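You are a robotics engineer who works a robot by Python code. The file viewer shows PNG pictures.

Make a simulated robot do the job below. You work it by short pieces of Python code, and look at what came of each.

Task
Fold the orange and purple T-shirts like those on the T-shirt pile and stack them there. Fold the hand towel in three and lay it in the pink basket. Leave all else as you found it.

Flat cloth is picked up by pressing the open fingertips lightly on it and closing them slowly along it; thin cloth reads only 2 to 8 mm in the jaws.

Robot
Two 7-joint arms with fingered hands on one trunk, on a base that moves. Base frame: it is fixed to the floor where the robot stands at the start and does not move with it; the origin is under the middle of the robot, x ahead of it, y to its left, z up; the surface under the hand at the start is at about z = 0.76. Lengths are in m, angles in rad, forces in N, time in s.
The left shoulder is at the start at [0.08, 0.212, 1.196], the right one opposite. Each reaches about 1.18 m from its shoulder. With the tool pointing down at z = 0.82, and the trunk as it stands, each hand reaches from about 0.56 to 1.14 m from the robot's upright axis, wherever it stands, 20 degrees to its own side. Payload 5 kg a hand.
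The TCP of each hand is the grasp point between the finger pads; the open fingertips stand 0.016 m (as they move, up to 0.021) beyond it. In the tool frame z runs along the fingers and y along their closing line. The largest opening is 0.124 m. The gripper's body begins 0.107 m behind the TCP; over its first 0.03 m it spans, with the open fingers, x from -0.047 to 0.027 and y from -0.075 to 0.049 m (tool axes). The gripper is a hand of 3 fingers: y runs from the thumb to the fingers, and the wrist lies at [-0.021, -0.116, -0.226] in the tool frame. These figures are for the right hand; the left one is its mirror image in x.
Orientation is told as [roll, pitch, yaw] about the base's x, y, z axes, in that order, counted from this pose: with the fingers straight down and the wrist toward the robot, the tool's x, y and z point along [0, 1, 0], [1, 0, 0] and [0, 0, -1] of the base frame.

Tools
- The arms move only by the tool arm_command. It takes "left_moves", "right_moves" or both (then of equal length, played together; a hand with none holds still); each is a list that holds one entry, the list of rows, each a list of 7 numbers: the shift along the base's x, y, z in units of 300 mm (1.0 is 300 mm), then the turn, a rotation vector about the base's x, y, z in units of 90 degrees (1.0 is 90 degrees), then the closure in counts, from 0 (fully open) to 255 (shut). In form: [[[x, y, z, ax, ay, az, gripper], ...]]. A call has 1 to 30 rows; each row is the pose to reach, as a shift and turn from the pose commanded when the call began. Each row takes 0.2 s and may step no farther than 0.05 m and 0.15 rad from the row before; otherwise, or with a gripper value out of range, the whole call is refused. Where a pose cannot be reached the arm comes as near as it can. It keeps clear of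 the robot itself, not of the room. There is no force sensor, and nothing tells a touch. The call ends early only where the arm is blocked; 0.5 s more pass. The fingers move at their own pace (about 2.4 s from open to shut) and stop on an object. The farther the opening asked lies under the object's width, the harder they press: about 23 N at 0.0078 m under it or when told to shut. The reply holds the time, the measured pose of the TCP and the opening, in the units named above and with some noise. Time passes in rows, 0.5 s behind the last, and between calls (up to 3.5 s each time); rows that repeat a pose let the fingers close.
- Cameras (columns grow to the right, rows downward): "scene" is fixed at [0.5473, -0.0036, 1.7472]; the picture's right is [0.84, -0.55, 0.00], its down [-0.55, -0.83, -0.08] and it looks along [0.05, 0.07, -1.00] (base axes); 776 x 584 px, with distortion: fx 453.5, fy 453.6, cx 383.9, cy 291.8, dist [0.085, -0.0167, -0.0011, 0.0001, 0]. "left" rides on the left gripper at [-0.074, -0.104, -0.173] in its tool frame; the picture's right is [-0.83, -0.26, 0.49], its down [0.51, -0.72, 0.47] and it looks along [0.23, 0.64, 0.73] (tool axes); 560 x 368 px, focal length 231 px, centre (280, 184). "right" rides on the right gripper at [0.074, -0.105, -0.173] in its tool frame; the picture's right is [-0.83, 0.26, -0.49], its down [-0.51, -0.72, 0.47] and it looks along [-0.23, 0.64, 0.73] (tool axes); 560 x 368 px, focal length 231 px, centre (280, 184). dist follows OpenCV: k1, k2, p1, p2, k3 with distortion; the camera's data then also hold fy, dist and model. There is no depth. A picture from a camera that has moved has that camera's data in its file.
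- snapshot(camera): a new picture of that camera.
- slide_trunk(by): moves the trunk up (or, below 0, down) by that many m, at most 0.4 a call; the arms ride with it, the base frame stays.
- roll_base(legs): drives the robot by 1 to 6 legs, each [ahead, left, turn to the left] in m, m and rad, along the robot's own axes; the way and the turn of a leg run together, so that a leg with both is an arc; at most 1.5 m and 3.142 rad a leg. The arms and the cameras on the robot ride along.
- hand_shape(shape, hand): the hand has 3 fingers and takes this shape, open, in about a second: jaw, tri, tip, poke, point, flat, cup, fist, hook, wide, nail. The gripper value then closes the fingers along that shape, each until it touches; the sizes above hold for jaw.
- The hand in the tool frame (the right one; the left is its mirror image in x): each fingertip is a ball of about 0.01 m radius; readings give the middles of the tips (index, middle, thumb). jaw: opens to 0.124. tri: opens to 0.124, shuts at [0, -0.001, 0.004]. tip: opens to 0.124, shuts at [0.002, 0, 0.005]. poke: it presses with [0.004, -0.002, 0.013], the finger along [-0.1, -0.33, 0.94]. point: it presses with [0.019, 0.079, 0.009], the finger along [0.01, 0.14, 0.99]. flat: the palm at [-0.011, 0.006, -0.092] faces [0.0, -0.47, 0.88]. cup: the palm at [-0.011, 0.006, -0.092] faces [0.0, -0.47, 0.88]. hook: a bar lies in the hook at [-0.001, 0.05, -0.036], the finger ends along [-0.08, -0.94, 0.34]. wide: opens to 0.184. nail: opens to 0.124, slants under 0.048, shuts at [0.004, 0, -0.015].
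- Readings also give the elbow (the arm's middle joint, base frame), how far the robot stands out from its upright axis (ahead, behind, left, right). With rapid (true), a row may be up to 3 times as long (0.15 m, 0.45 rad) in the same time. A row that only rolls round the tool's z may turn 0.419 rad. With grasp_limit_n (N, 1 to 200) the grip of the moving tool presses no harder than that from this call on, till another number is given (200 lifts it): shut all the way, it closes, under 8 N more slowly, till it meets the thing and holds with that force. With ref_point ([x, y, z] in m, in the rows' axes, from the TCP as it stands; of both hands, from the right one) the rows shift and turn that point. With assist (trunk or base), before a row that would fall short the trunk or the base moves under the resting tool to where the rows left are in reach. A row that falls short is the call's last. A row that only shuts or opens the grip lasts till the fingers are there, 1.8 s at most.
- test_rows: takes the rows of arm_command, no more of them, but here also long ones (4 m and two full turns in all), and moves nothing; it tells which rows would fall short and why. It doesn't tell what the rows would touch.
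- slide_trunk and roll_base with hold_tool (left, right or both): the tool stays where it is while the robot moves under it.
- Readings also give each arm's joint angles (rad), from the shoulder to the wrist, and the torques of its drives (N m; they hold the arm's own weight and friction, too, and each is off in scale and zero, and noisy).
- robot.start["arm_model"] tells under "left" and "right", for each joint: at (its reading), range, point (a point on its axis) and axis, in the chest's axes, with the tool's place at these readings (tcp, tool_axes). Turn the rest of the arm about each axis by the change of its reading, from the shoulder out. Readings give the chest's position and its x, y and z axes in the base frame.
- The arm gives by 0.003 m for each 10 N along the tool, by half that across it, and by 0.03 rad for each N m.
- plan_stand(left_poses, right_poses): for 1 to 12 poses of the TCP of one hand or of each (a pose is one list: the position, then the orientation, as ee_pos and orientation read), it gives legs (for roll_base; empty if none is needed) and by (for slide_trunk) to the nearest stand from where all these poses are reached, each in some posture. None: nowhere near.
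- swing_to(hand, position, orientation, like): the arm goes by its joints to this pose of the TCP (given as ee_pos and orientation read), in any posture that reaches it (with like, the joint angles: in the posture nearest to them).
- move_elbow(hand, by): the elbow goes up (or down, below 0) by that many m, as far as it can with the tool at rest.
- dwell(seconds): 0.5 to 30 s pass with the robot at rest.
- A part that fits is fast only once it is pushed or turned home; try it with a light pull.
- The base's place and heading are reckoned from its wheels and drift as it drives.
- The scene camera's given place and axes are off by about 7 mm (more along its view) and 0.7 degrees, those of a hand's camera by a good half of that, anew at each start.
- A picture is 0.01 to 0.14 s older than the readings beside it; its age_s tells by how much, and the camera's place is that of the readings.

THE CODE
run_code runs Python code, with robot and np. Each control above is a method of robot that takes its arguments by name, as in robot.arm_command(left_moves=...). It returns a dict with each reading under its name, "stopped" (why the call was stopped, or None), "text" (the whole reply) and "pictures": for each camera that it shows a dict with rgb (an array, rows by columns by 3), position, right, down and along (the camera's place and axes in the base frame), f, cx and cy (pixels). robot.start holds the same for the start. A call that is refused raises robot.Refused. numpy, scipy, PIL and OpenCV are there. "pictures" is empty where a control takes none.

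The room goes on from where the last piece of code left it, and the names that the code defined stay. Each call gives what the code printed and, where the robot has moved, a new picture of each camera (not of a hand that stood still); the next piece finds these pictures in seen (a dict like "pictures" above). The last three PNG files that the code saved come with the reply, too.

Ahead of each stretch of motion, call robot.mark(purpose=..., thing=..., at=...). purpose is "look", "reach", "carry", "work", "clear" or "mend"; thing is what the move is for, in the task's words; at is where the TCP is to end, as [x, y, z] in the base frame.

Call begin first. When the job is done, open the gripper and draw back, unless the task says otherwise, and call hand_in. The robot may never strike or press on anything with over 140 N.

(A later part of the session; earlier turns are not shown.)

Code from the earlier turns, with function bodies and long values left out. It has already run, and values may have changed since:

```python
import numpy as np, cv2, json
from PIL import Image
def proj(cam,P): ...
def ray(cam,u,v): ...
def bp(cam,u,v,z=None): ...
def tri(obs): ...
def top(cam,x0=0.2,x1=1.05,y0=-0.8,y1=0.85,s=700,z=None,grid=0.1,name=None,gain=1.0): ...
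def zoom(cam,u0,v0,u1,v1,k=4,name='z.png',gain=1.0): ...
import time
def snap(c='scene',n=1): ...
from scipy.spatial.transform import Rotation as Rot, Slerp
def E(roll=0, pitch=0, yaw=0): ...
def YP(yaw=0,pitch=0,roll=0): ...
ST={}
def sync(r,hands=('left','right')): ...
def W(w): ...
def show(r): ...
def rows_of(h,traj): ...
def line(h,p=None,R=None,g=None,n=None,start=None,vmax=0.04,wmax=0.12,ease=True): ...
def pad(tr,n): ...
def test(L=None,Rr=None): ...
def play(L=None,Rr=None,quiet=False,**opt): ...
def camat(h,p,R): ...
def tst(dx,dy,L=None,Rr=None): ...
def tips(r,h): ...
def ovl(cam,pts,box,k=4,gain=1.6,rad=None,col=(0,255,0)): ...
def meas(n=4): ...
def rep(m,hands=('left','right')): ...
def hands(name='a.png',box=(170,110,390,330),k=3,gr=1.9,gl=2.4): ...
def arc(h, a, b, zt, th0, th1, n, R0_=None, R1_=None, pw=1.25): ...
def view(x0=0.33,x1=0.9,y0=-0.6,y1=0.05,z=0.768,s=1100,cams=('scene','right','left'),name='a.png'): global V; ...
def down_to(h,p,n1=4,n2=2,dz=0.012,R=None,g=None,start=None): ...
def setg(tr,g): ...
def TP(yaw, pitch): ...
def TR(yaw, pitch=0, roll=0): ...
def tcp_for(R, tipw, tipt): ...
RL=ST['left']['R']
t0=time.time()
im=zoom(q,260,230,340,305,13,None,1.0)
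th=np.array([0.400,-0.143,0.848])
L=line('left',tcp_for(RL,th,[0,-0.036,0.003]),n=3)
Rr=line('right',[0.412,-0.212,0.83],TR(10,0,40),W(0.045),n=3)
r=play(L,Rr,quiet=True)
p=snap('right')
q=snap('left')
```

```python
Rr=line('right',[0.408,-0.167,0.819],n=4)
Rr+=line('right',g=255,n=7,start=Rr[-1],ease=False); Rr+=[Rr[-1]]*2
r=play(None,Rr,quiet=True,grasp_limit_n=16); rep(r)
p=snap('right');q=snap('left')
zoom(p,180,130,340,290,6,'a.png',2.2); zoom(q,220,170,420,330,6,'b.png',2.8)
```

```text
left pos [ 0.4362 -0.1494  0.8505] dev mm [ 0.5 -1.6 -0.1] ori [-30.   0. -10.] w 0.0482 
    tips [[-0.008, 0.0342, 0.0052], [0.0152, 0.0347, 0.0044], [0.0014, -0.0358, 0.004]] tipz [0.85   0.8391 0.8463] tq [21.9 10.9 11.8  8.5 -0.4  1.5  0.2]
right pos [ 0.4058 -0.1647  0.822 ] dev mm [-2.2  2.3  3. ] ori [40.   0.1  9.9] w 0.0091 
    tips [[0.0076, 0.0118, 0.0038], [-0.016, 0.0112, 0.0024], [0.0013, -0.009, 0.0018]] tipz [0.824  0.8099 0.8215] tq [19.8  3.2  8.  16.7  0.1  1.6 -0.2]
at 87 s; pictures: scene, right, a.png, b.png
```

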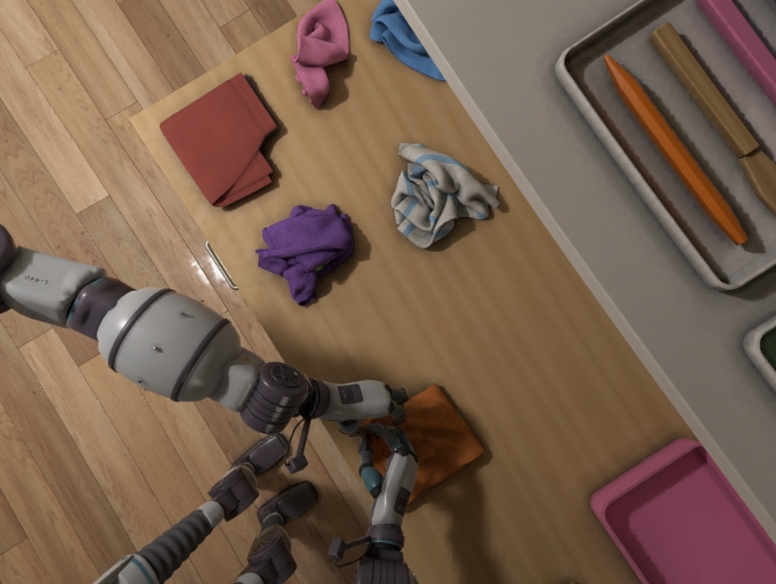

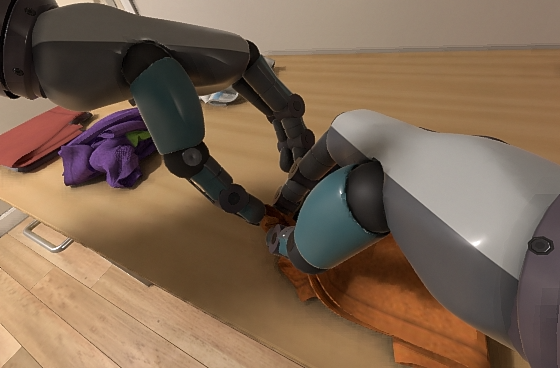

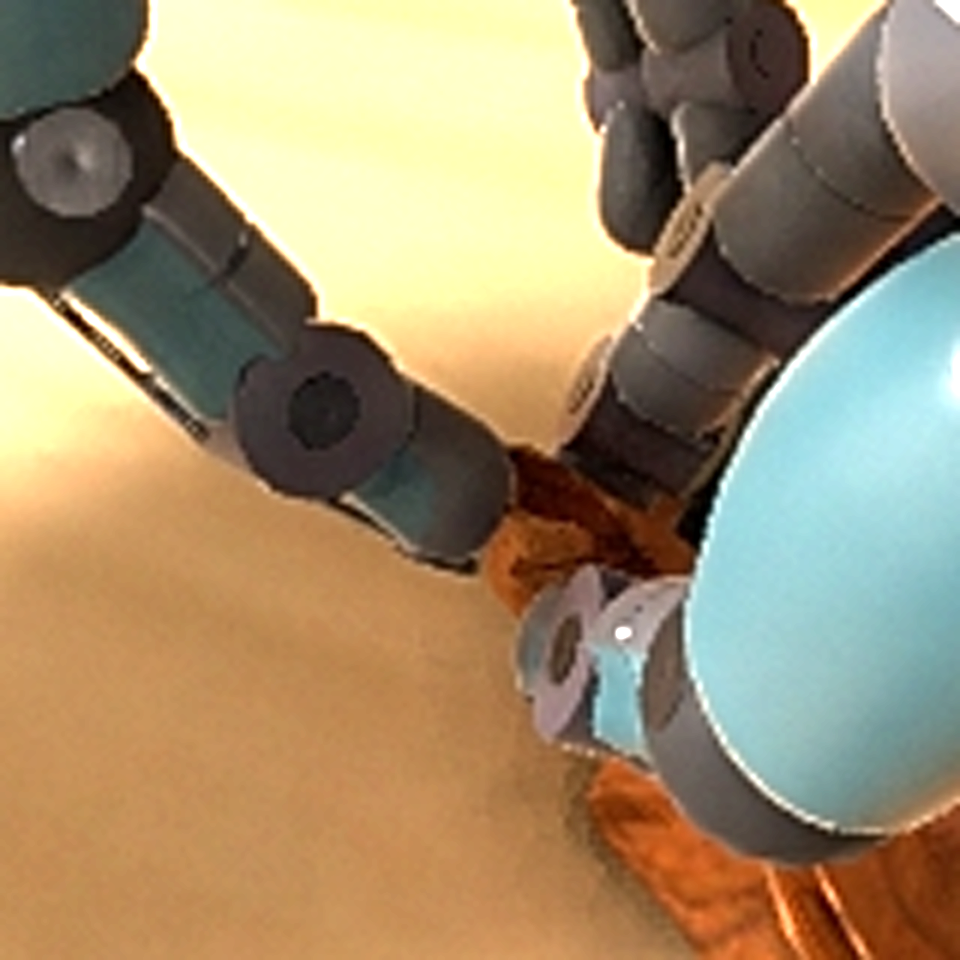

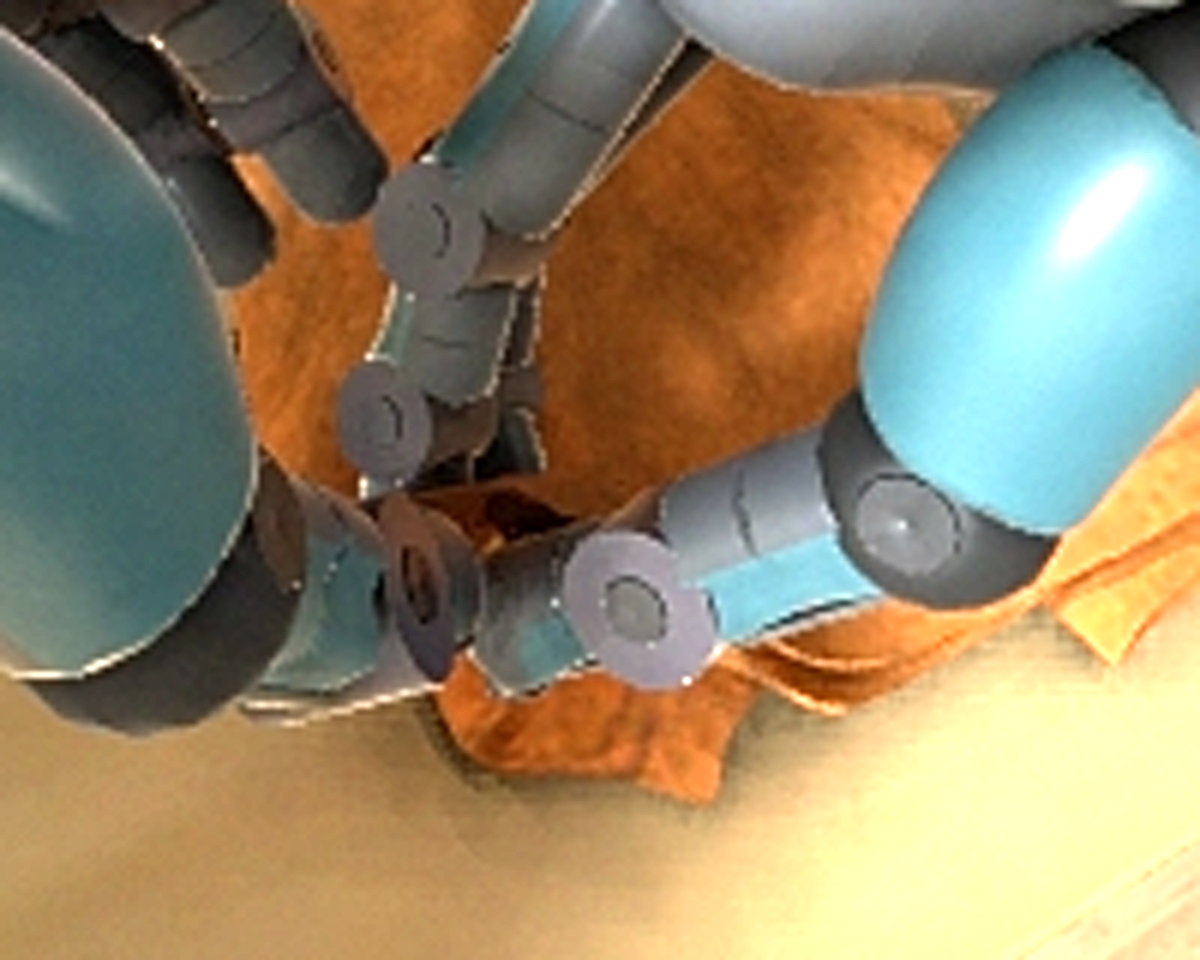

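```python
d=np.array([-0.47,0.5,0.72])
L=line('left',ST['left']['p']+0.028*d,n=7,ease=False)
r=play(L,None,quiet=True); rep(r)
p=snap('right');q=snap('left')
zoom(p,180,130,340,290,6,'a.png',2.2); zoom(q,220,170,420,330,6,'b.png',2.8)
```

```text
left pos [ 0.4214 -0.136   0.8706] dev mm [-1.2 -2.2 -0.2] ori [-30.   -0.1 -10. ] w 0.0490 
    tips [[-0.008, 0.0342, 0.0052], [0.0152, 0.0347, 0.0044], [-0.0007, -0.037, 0.0039]] tipz [0.8701 0.8592 0.8675] tq [21.1 12.1 12.   8.5 -0.5  1.3  0.1]
right pos [ 0.4064 -0.1666  0.8192] dev mm [-1.6  0.4  0.2] ori [40.   0.1 10. ] w 0.0071 
    tips [[0.0078, 0.0098, 0.0037], [-0.0151, 0.009, 0.0029], [0.0006, -0.0091, 0.0019]] tipz [0.8214 0.8073 0.8181] tq [19.7  2.6  7.8 17.3  0.   1.5 -0.1]
at 89 s; pictures: scene, left, a.png, b.png
```

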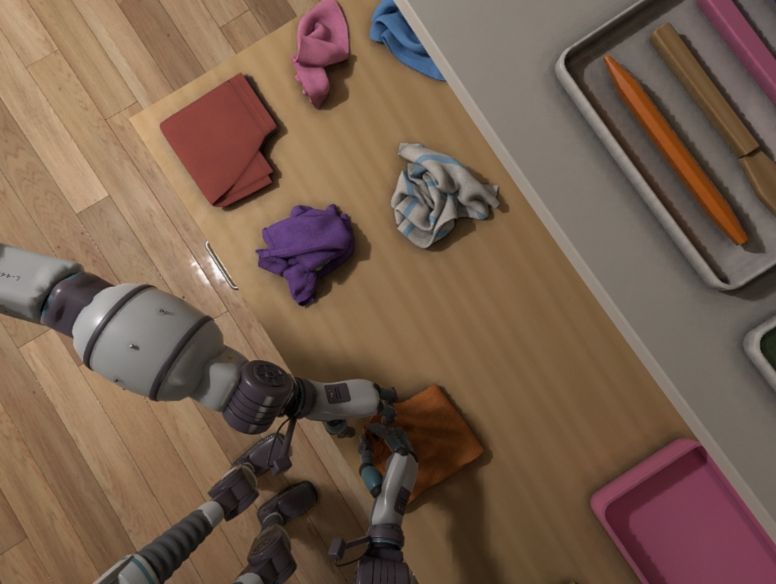

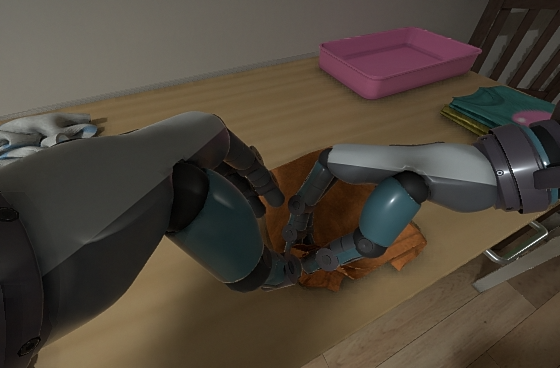

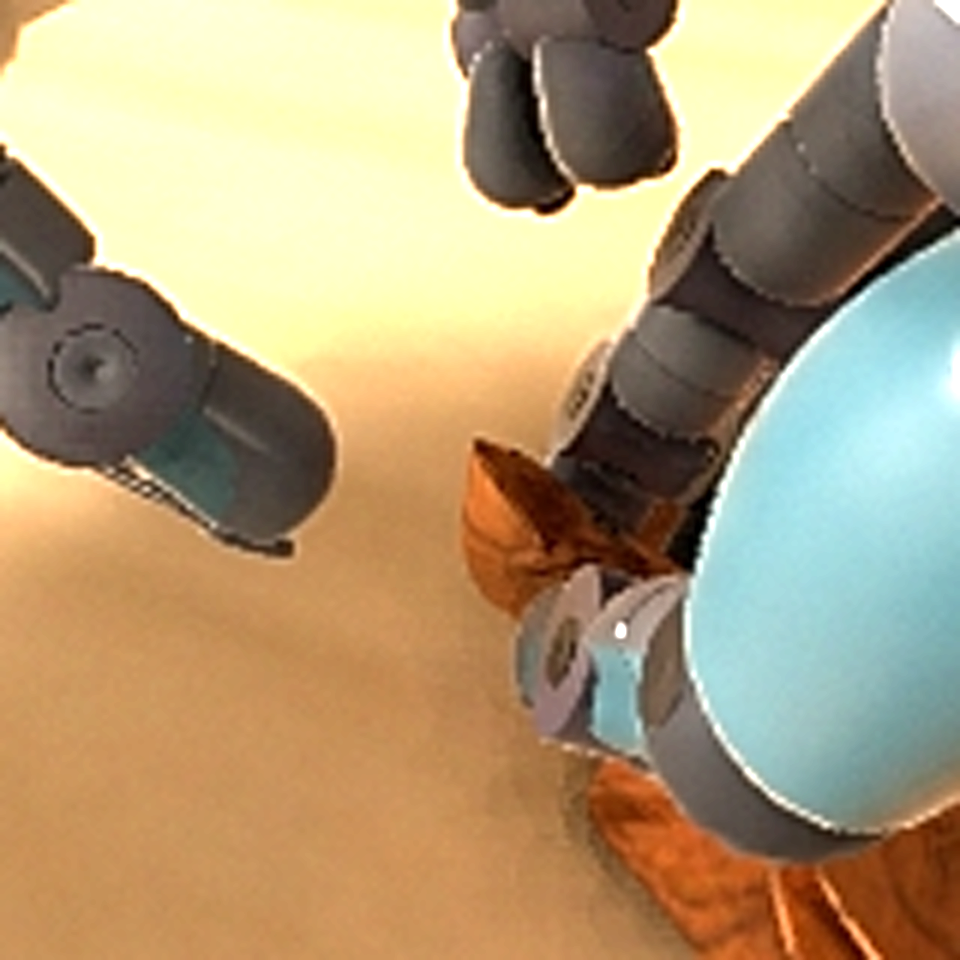

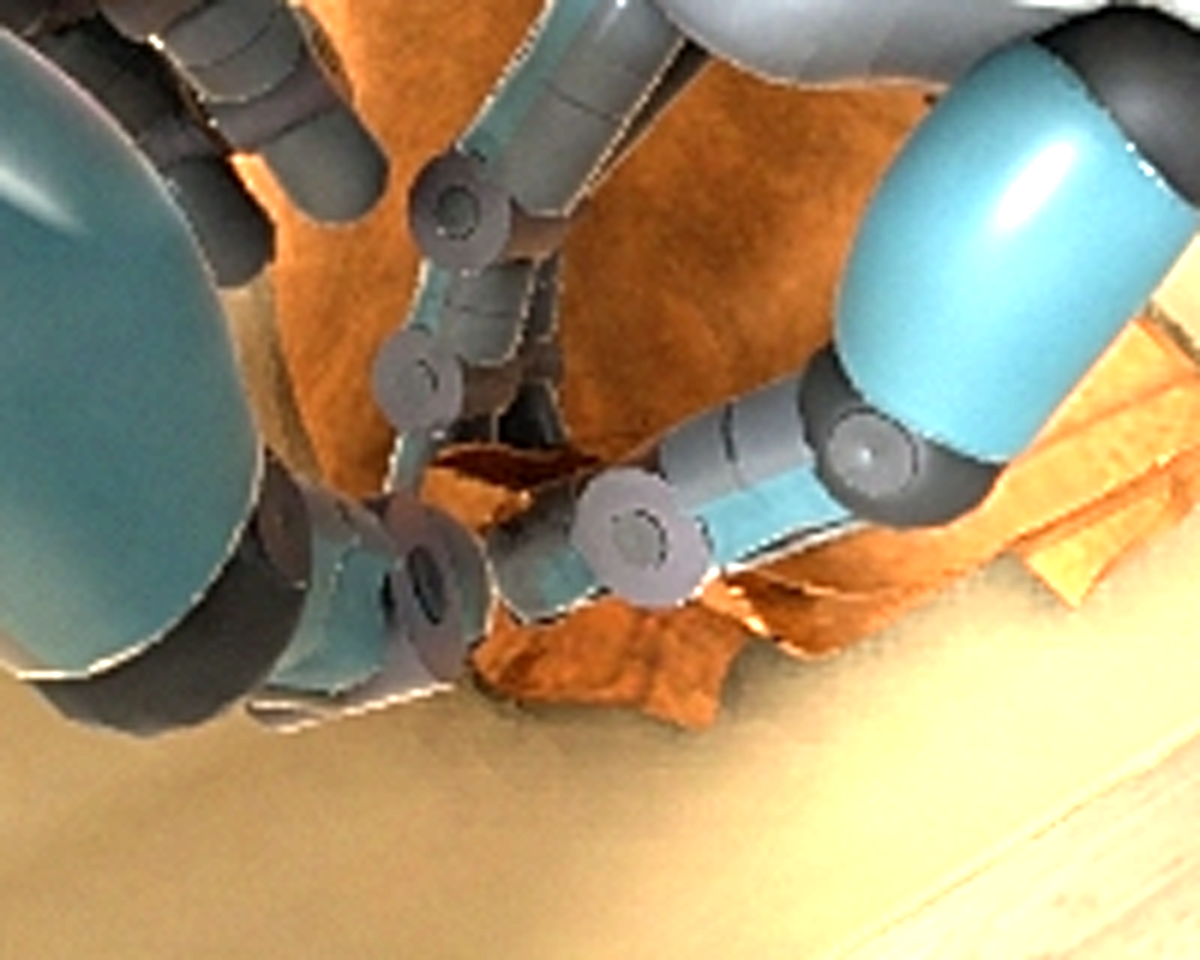

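```python
L=line('left',[0.50,-0.075,0.885],TR(-20,0,-10),W(0.06),n=7)
Rr=[(ST['right']['p'],ST['right']['R'],255)]*1
Rr+=line('right',[0.396,-0.172,0.798],TR(10,-15,22),n=5,start=Rr[-1])
Rr+=line('right',[0.390,-0.173,0.801],g=W(0.035),n=5,start=Rr[-1],ease=False)
Rr+=line('right',[0.366,-0.178,0.806],n=2,start=Rr[-1],ease=False)
Rr+=line('right',[0.37,-0.215,0.85],TR(15,-10,12),n=3,start=Rr[-1],ease=False)
r=play(L,Rr,quiet=True); rep(r)
view(y0=-0.4,y1=-0.08,x0=0.3,x1=0.66,s=1700,z=0.78)
```

```text
left pos [ 0.4989 -0.0758  0.8843] dev mm [-1.1 -0.8 -0.7] ori [-10.1   0.2 -20.2] w 0.0585 
    tips [[-0.0096, 0.0399, 0.0054], [0.0167, 0.0399, 0.0046], [-0.0002, -0.0406, 0.0035]] tipz [0.8806 0.8767 0.881 ] tq [26.3  9.4 13.4  6.2 -0.4  1.2  0.1]
right pos [ 0.3707 -0.2135  0.8508] dev mm [0.7 1.5 0.8] ori [ 12.1 -10.   14.8] w 0.0334 
    tips [[0.0078, 0.0272, 0.0056], [-0.0153, 0.0271, 0.0049], [-0.0005, -0.028, 0.0039]] tipz [0.8518 0.8476 0.8421] tq [16.7  2.4  6.6 16.5 -0.5  1.6 -0.1]
at 93 s; pictures: scene, right, left, a.png
```

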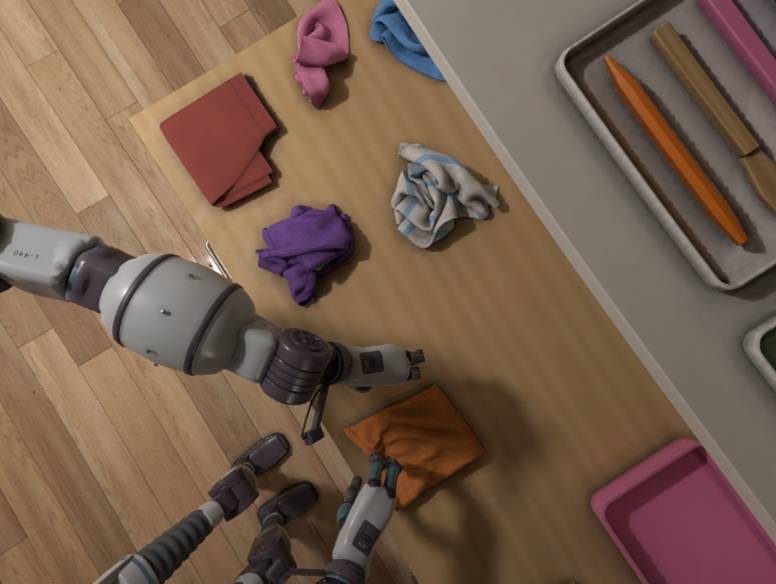

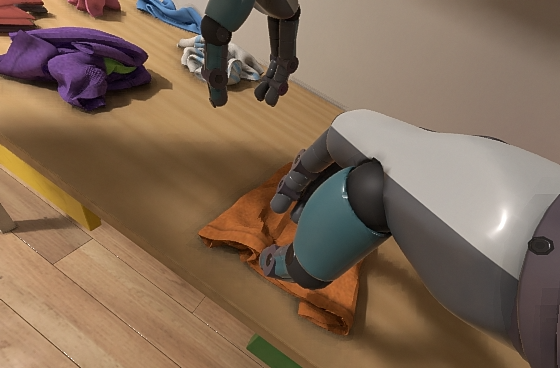

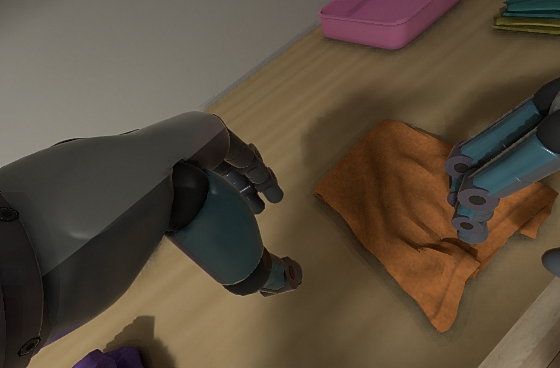

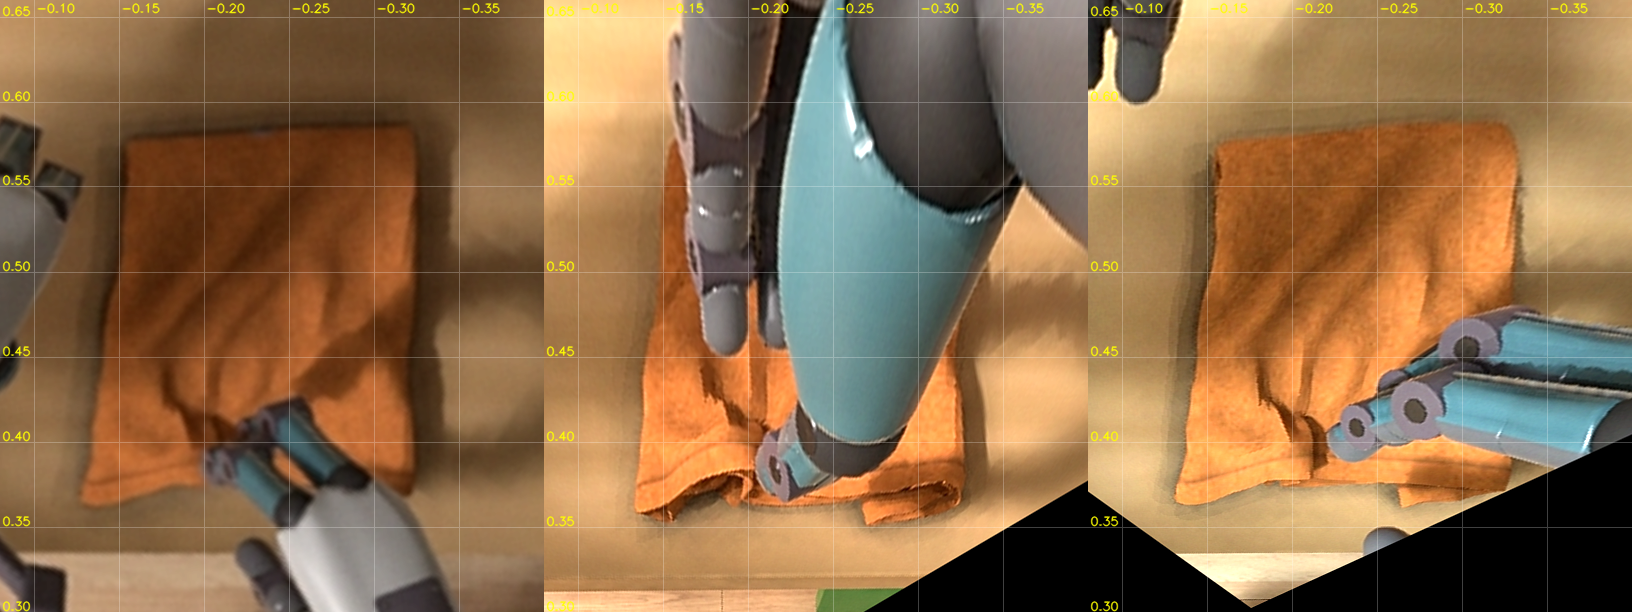

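```python
ST['right']['p']+=[0,0.002,0]; ST['left']['p']+=[0,-0.001,0]
robot.mark(purpose='reach',thing='orange T-shirt',at=[0.577,-0.298,0.777])
L=down_to('left',[0.569,-0.181,0.7765],R=YP(-20),g=W(0.040),n1=9,n2=3,dz=0.03)
Rr=down_to('right',[0.577,-0.298,0.777],R=YP(20),g=W(0.040),n1=9,n2=3,dz=0.03)
r=play(L,Rr,quiet=True); rep(r)
hands(box=(170,130,400,330))
```

```text
left pos [ 0.5685 -0.1811  0.7813] dev mm [-0.5 -0.1  4.8] ori [ -0.2   0.3 -20.1] w 0.0402 
    tips [[-0.0083, 0.0294, 0.005], [0.0149, 0.0289, 0.0053], [0.0, -0.0293, 0.0027]] tipz [0.7762 0.7758 0.7787] tq [26.9  5.3  8.9  4.3 -0.2  0.  -0.1]
right pos [ 0.5755 -0.2981  0.7804] dev mm [-1.5 -0.1  3.4] ori [-0.2  0.1 20. ] w 0.0403 
    tips [[0.0088, 0.0286, 0.0055], [-0.015, 0.0291, 0.004], [0.0001, -0.0307, 0.003]] tipz [0.7748 0.7764 0.7774] tq [28.4  4.9  9.4 10.5 -0.2  0.6 -0.3]
at 96 s; pictures: scene, right, left, a.png
```

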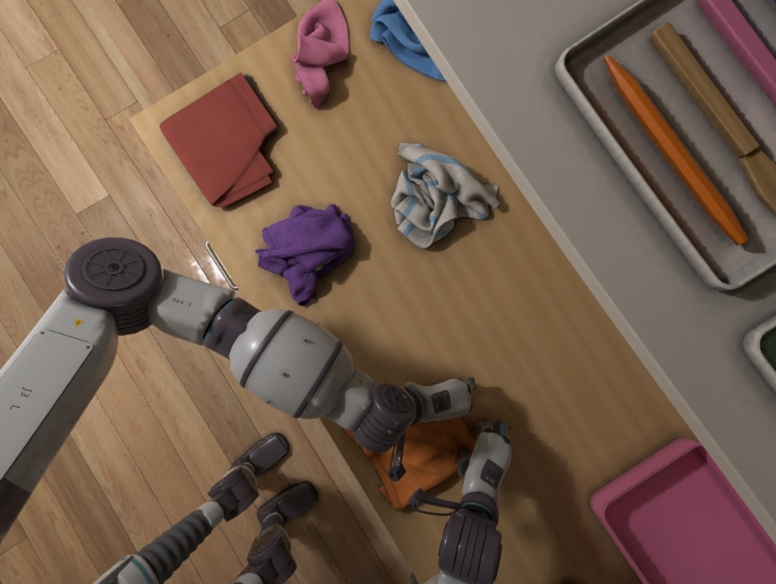

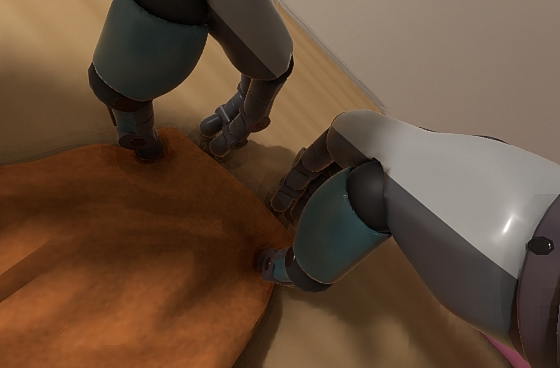

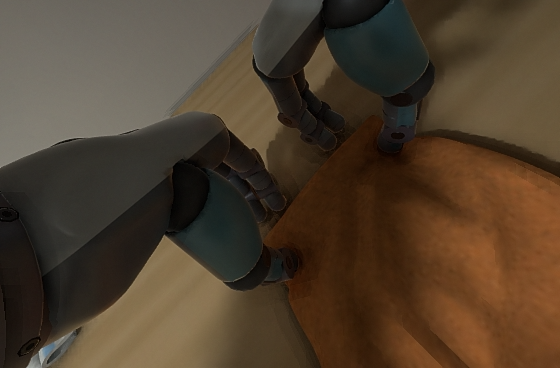

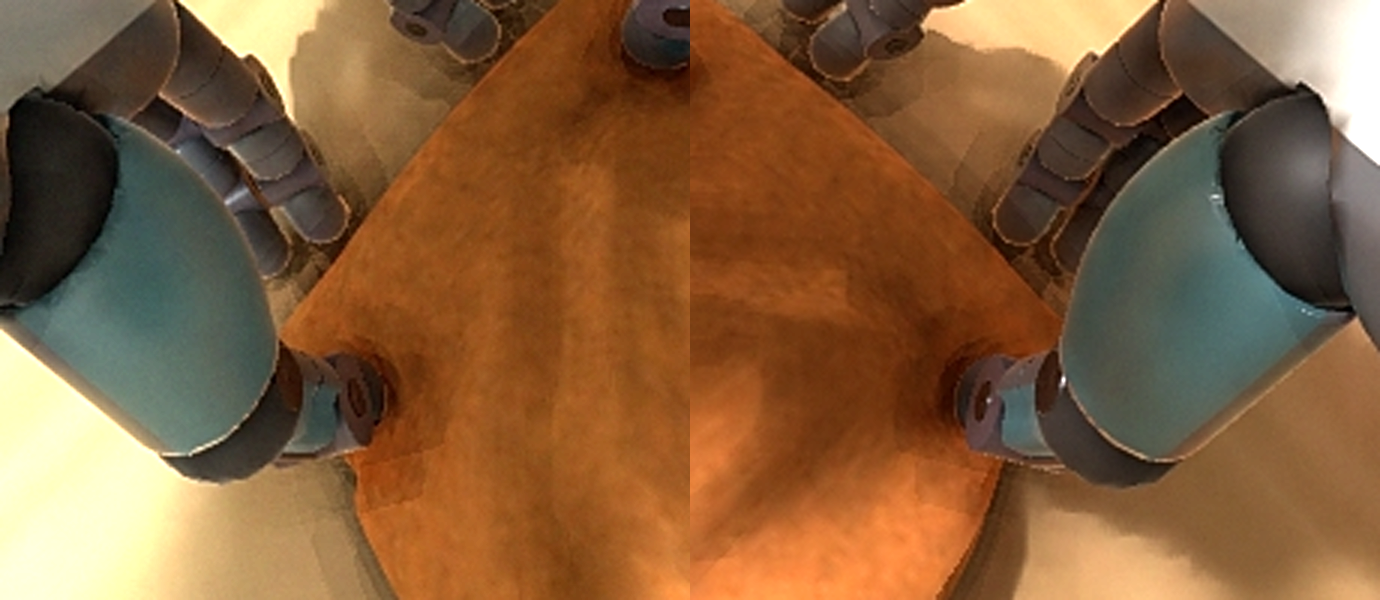

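```python
robot.mark(purpose='carry',thing='orange T-shirt',at=[0.40,-0.775,0.83])
L=line('left',[0.555,-0.176,0.778],g=255,n=8,ease=False); L+=[L[-1]]*2
Rr=line('right',[0.563,-0.303,0.778],g=255,n=8,ease=False); Rr+=[Rr[-1]]*2
L+=line('left',[0.545,-0.176,0.83],n=4,start=L[-1]); Rr+=line('right',[0.549,-0.303,0.83],n=4,start=Rr[-1])
r=play(L,Rr,quiet=True,grasp_limit_n=14); rep(r)
hands(box=(150,100,410,340),k=3)
```

```text
left pos [ 0.5445 -0.178   0.8298] dev mm [-0.5 -2.  -0.2] ori [ -0.3  -0.1 -20.1] w 0.0000 
    tips [[-0.0092, 0.0079, 0.0056], [0.0163, 0.0048, 0.0043], [0.0008, -0.0125, 0.0023]] tipz [0.8243 0.8254 0.8275] tq [32.7  6.8 13.5  6.1 -1.2  0.2  0. ]
right pos [ 0.5496 -0.3047  0.8304] dev mm [ 0.6 -1.7  0.4] ori [-0.1 -0.1 19.9] w 0.0000 
    tips [[0.0106, 0.0061, 0.0061], [-0.0166, 0.0048, 0.0058], [0.0, -0.016, 0.0049]] tipz [0.8243 0.8246 0.8255] tq [32.7  6.5 12.7 12.7 -0.8  0.6 -0.3]
at 99 s; pictures: scene, right, left, a.png
```

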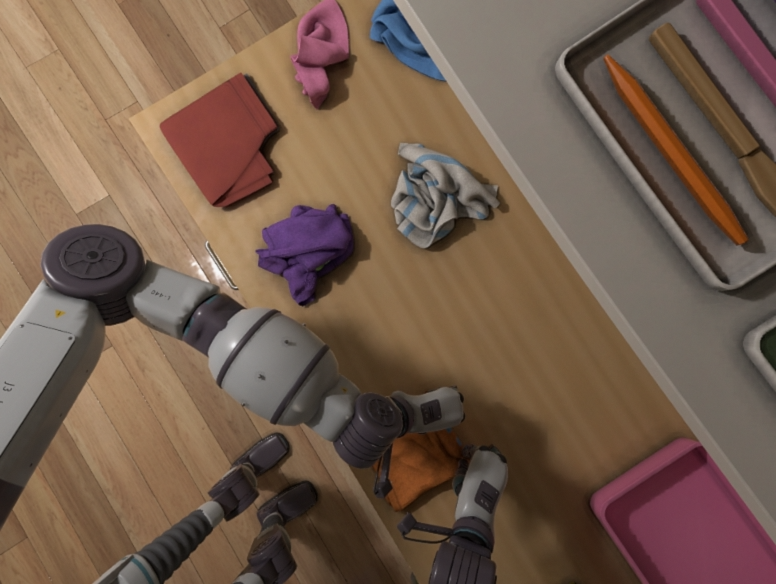

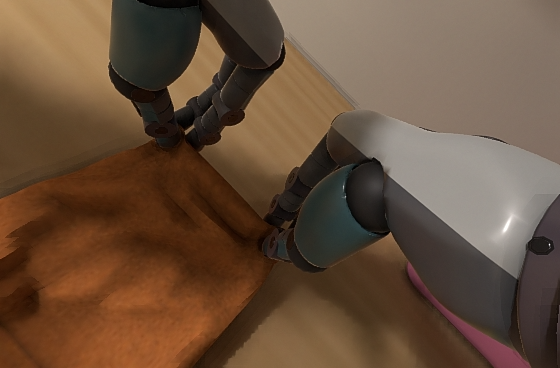

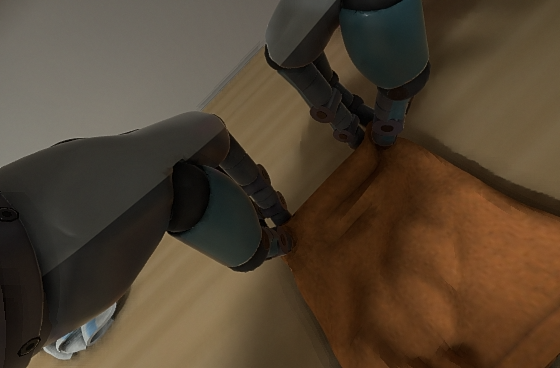

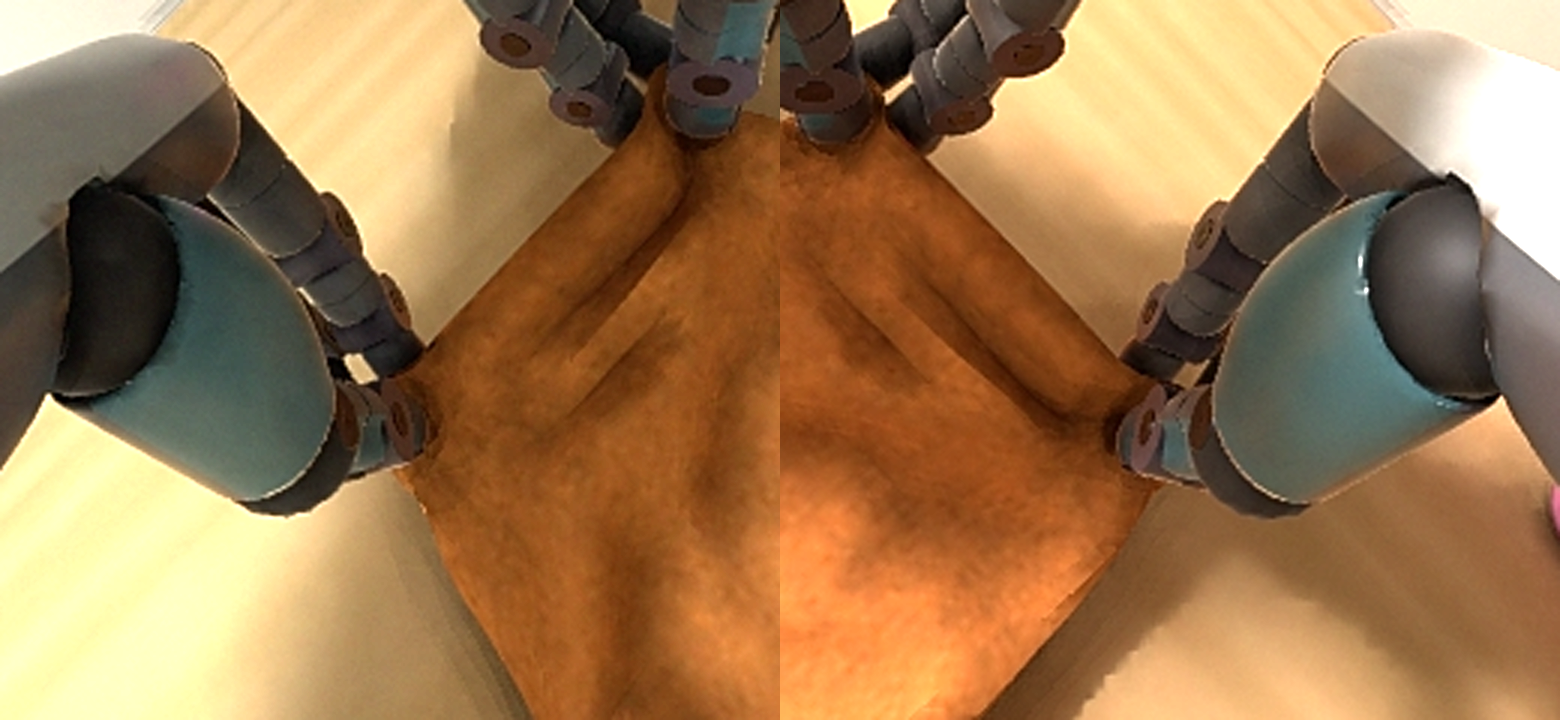

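```python
def spline(h,pts,n,R=None,g=None,start=None,ease=True):
    from scipy.interpolate import CubicSpline
    s=start if start is not None else (ST[h]['p'],ST[h]['R'],ST[h]['g'])
    P=np.vstack([s[0]]+[np.array(p,float) for p in pts]); d=np.r_[0,np.cumsum(np.linalg.norm(np.diff(P,axis=0),axis=1))]
    cs=CubicSpline(d/d[-1],P,bc_type='natural'); R=s[1] if R is None else R; g=s[2] if g is None else g
    rv=(R*s[1].inv()).as_rotvec(); out=[]
    for i in range(1,n+1):
        t=i/n; a=(0.5*t+0.5*(3*t*t-2*t**3)) if ease else t
        out.append((cs(a),Rot.from_rotvec(rv*a)*s[1],s[2]+t*(g-s[2])))
    return out
pts=np.array([[0.51,-0.2395,0.90],[0.455,-0.245,0.98],[0.46,-0.30,1.02],[0.53,-0.50,1.035],[0.59,-0.715,1.035]])
Rr=spline('right',pts+[0,-0.0635,0],24,R=YP(14)); L=spline('left',pts+[0,0.0635,0],24,R=YP(-26))
test(L,Rr)
r=play(L,Rr,quiet=True); show(r)
```

```text
every row is in reach
left fingertips at the last pose, as now bent (base frame): [[0.593, -0.664, 1.029], [0.6, -0.64, 1.031], [0.579, -0.647, 1.032]]
right fingertips at the last pose, as now bent (base frame): [[0.593, -0.768, 1.03], [0.599, -0.794, 1.03], [0.574, -0.783, 1.031]]
t 104.6 stopped None
  left [ 0.5902 -0.6531  1.0357] [  0.2   0.2 -25.9] w 0.0 cmd [ 0.59   -0.6515  1.035 ] q [1.791, -0.148, -1.487, 1.34, 0.845, -1.316, 1.084] elb [0.42, -0.1494, 1.2372]
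  right [ 0.591  -0.7778  1.0369] [ 0.2 -0.2 14. ] w 0.0 cmd [ 0.59   -0.7785  1.035 ] q [0.745, 0.99, 0.01, 1.761, 1.112, -1.408, -0.07] elb [0.0836, -0.8645, 1.072]
at 105 s; pictures: scene, right, left
```

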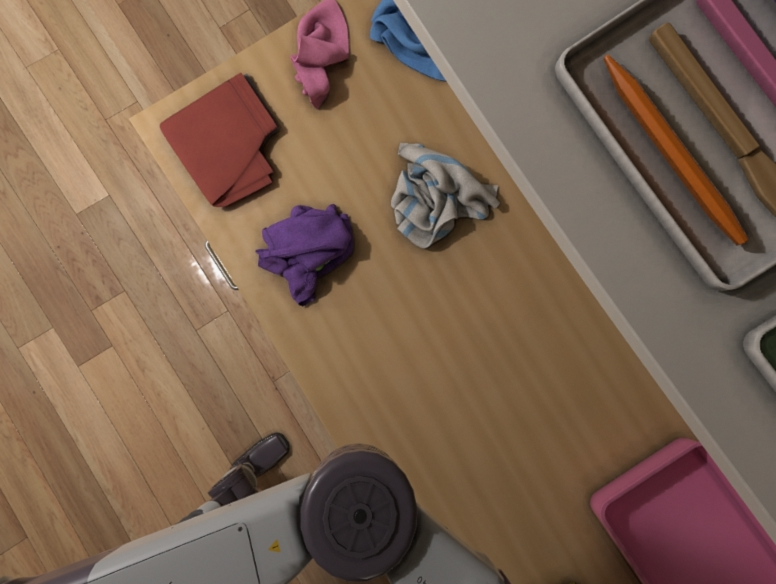

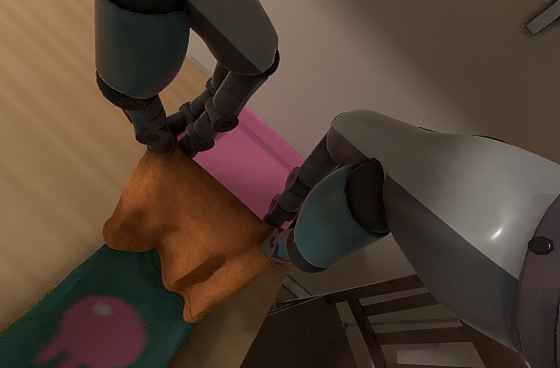

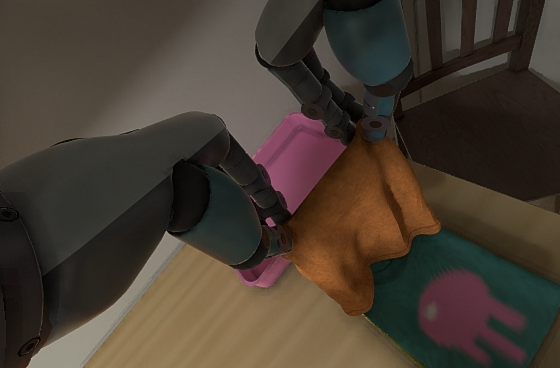

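```python
p=snap('right',2);q=snap('left',2)
zoom(p,0,130,300,368,4,'a.png',2.2); zoom(q,260,110,560,368,4,'b.png',2.6)
a=top(p,0.33,0.7,-0.88,-0.55,s=1800,z=0.794,grid=0.05,gain=2.2); b=top(q,0.33,0.7,-0.88,-0.55,s=1800,z=0.794,grid=0.05,gain=2.6)
Image.fromarray(np.hstack([a,b])).save('c.png')
```

```text
at 106 s; pictures: a.png, b.png, c.png
```

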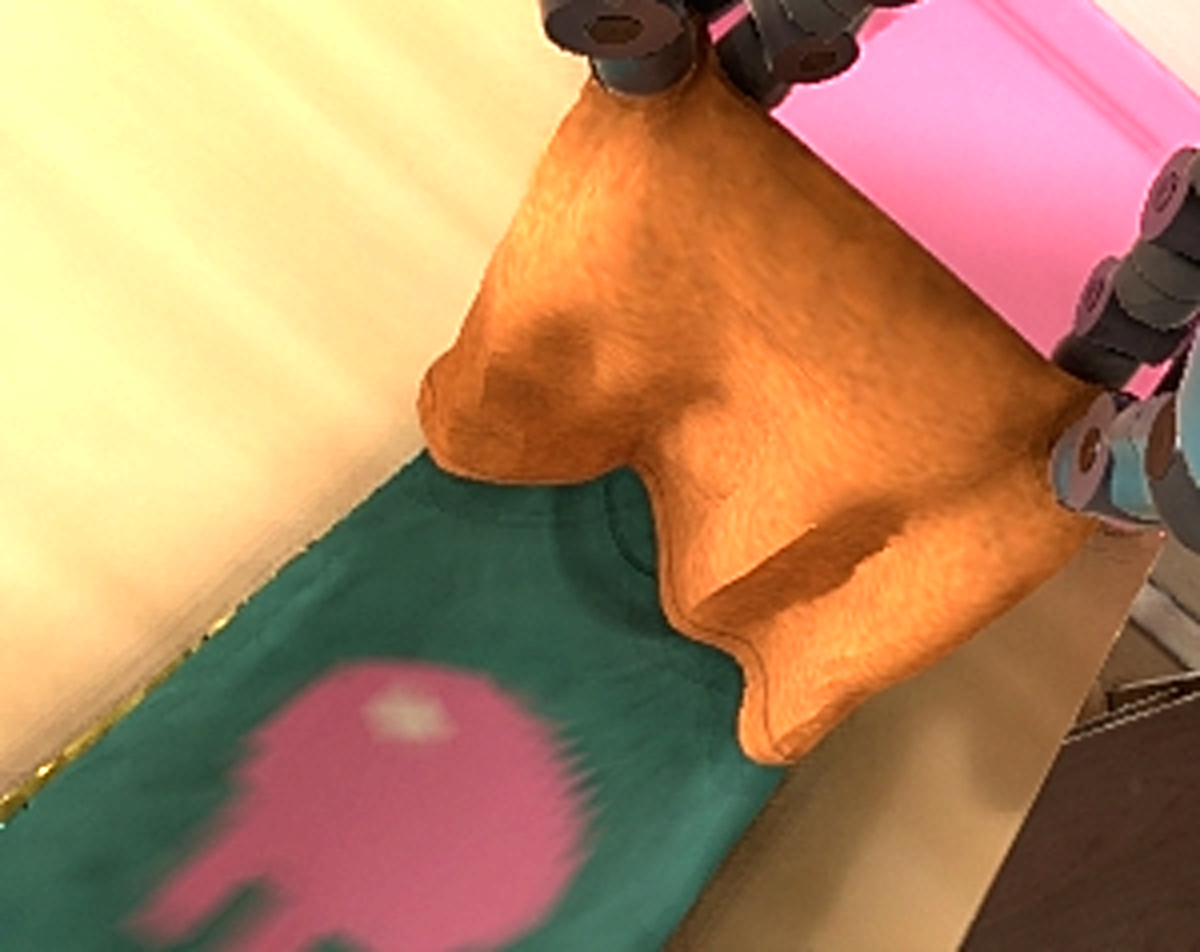

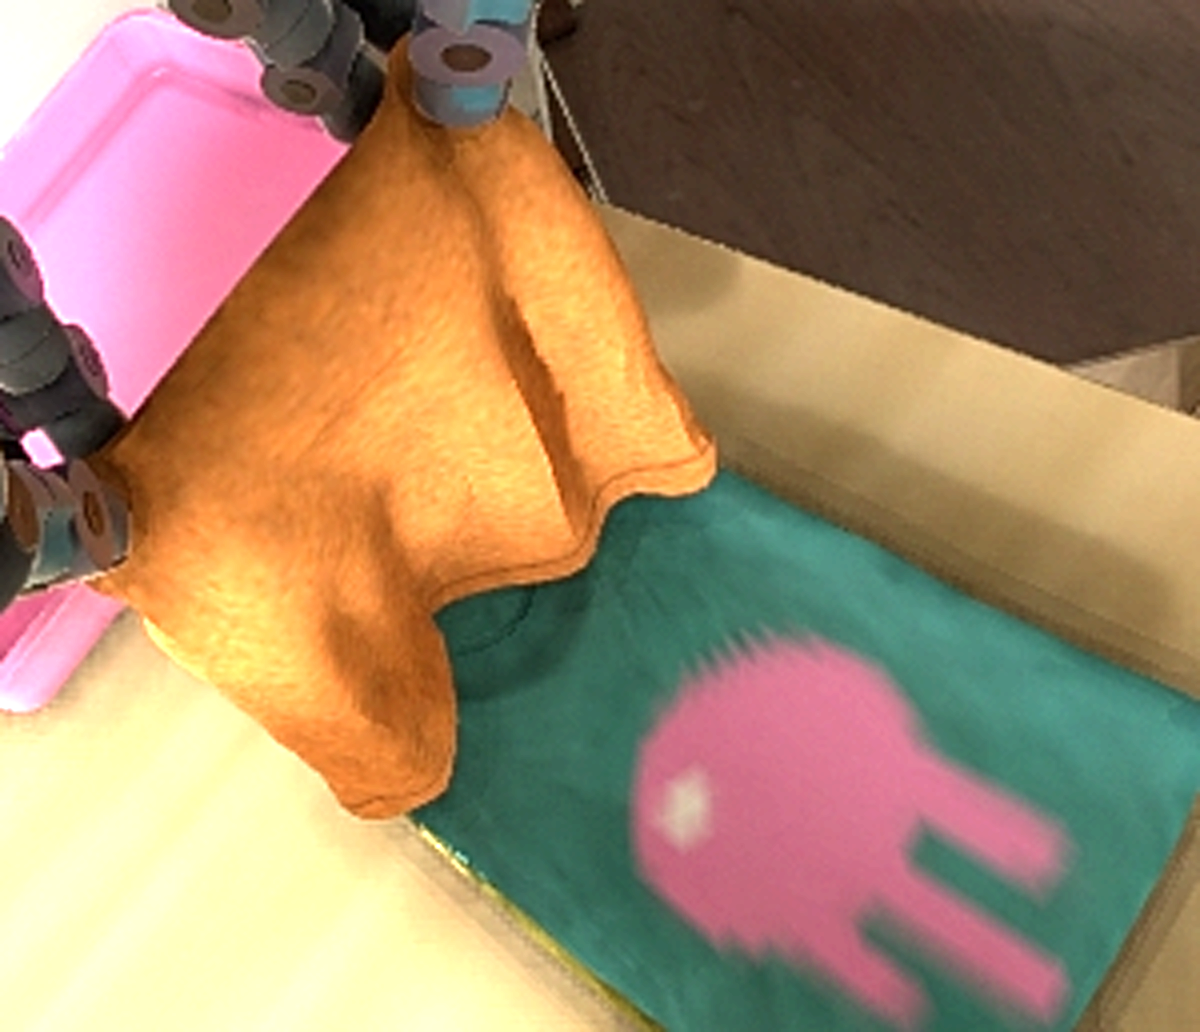

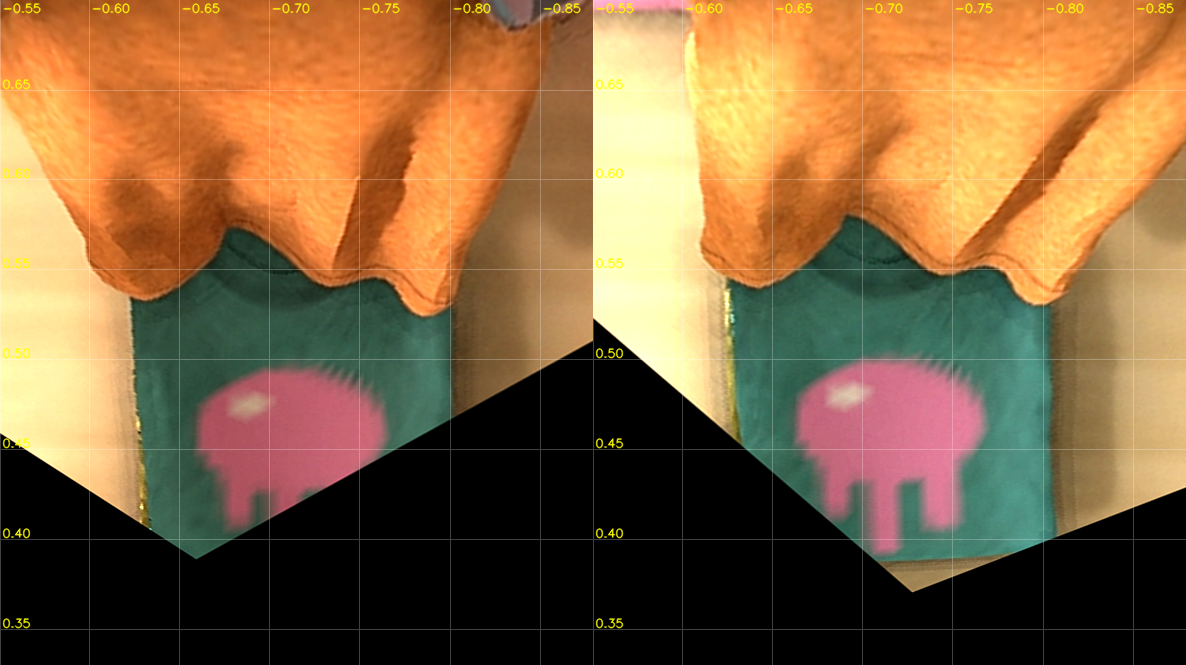

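```python
for (u1,v1),(u2,v2) in [((775,765),(712,482)),((685,632),(585,565)),((630,466),(437,610)),((470,480),(430,805))]:
    P,e=tri([(p,u1/4,130+v1/4),(q,260+u2/4,110+v2/4)]); print(P.round(3),e)
# a rough arm model, for elbow and wrist heights
def lay(xs,zs,pits,yc,half,yawL,yawR):
    L=[];Rr=[]
    for x,z,pt in zip(xs,zs,pits):
        L.append((np.array([x,yc+half,z]),TP(yawL,pt),255)); Rr.append((np.array([x,yc-half,z]),TP(yawR,pt),255))
    return L,Rr
L,Rr=lay([0.62,0.58,0.5,0.43,0.41],[1.02,0.95,0.89,0.84,0.825],[0,-5,-15,-25,-30],-0.715,0.0635,-26,14)
test(L,Rr)
```

```text
[ 0.528 -0.797  0.794] [0.0009, 0.0009]
[ 0.539 -0.738  0.824] [0.002, 0.002]
[ 0.553 -0.69   0.88 ] [0.0018, 0.0018]
[ 0.55  -0.628  0.727] [0.003, 0.003]
every row is in reach
left fingertips at the last pose, as now bent (base frame): [[0.414, -0.665, 0.824], [0.421, -0.641, 0.823], [0.401, -0.649, 0.815]]
right fingertips at the last pose, as now bent (base frame): [[0.415, -0.768, 0.824], [0.42, -0.793, 0.824], [0.399, -0.782, 0.814]]
at 106 s; pictures: scene
```

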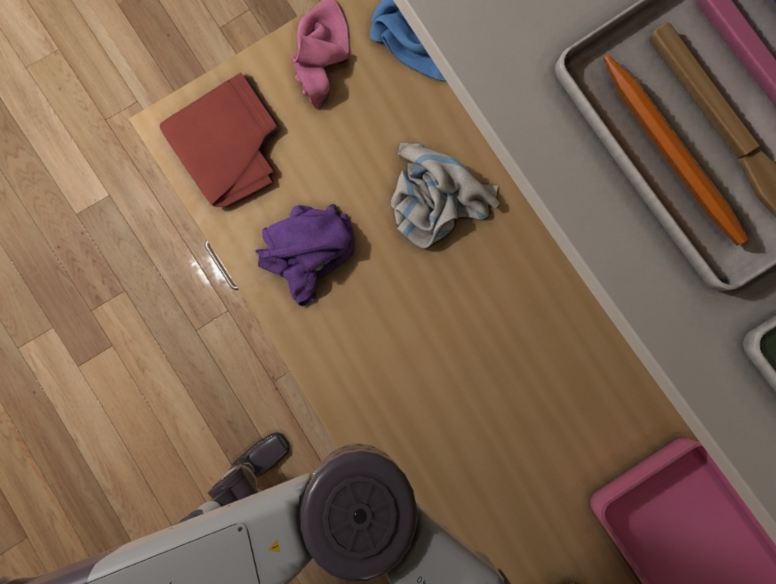

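```python
yc=-0.716; hf=0.0635
def both(pts,n,pit,yawL=-26,yawR=14,g=None,sL=None,sR=None,ease=True):
    pts=np.array(pts,float)
    return (spline('left',pts+[0,hf,0],n,R=TP(yawL,pit),g=g,start=sL,ease=ease),spline('right',pts-[0,hf,0],n,R=TP(yawR,pit),g=g,start=sR,ease=ease))
L,Rr=both([[0.635,yc,1.025]],4,-18)
L2,R2=both([[0.595,yc,0.987],[0.54,yc,0.948]],6,-25,sL=L[-1],sR=Rr[-1],ease=False)
r=play(L+L2,Rr+R2,quiet=True); show(r)
```

```text
t 108.4 stopped None
  left [ 0.5401 -0.652   0.9488] [ -0.2 -25.3 -25.8] w 0.0 cmd [ 0.54   -0.6525  0.948 ] q [1.539, -0.054, -1.621, 1.637, 0.108, -1.29, 1.422] elb [0.3949, -0.1007, 1.1171]
  right [ 0.5404 -0.7793  0.9486] [ -0.2 -25.   14.1] w 0.0 cmd [ 0.54   -0.7795  0.948 ] q [0.22, 0.744, 0.419, 1.918, 1.145, -0.925, -0.354] elb [-0.0637, -0.7988, 0.9604]
at 108 s; pictures: scene, right, left
```

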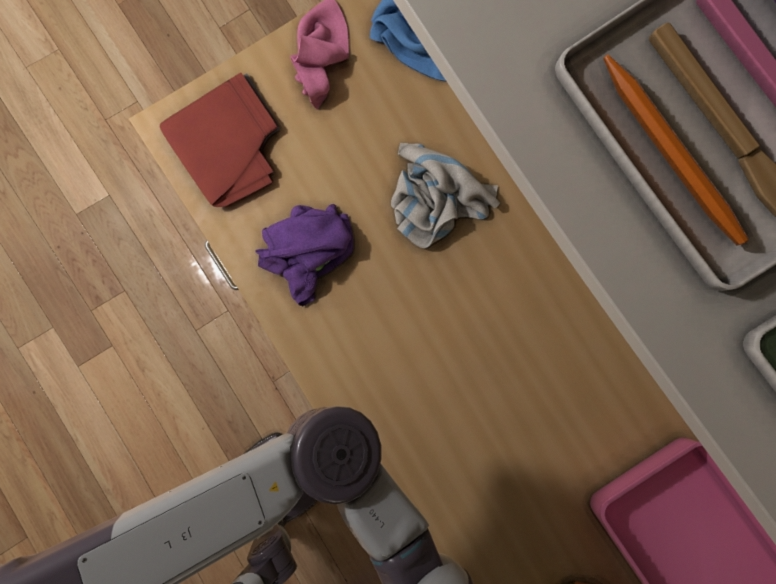

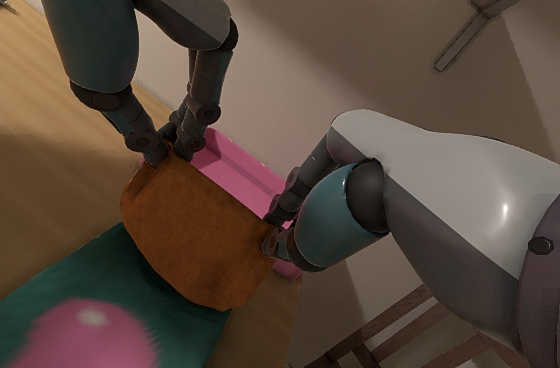

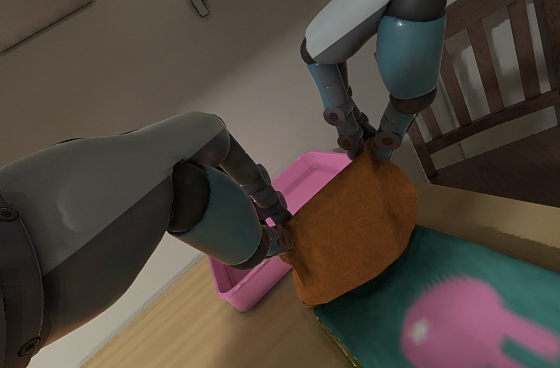

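```python
PS=dict(seen)
L,Rr=both([[0.475,yc,0.895],[0.432,yc,0.852],[0.412,yc,0.829]],8,-30)
r=play(L,Rr,quiet=True); show(r)
view(0.33,0.7,-0.9,-0.53,z=0.81,s=1800,cams=('right','left'))
```

```text
t 110.7 stopped None
  left [ 0.4105 -0.6534  0.8286] [  0.1 -30.  -26. ] w 0.0 cmd [ 0.412  -0.6525  0.829 ] q [1.098, -0.051, -1.614, 1.7, -0.391, -1.344, 1.353] elb [0.2741, -0.1006, 0.9471]
  right [ 0.4109 -0.7801  0.8301] [  0.1 -29.9  13.8] w 0.0 cmd [ 0.412  -0.7795  0.829 ] q [-0.115, 0.51, 0.585, 1.962, 1.393, -0.752, -0.785] elb [-0.2096, -0.7145, 0.9243]
at 111 s; pictures: scene, right, left, a.png
```

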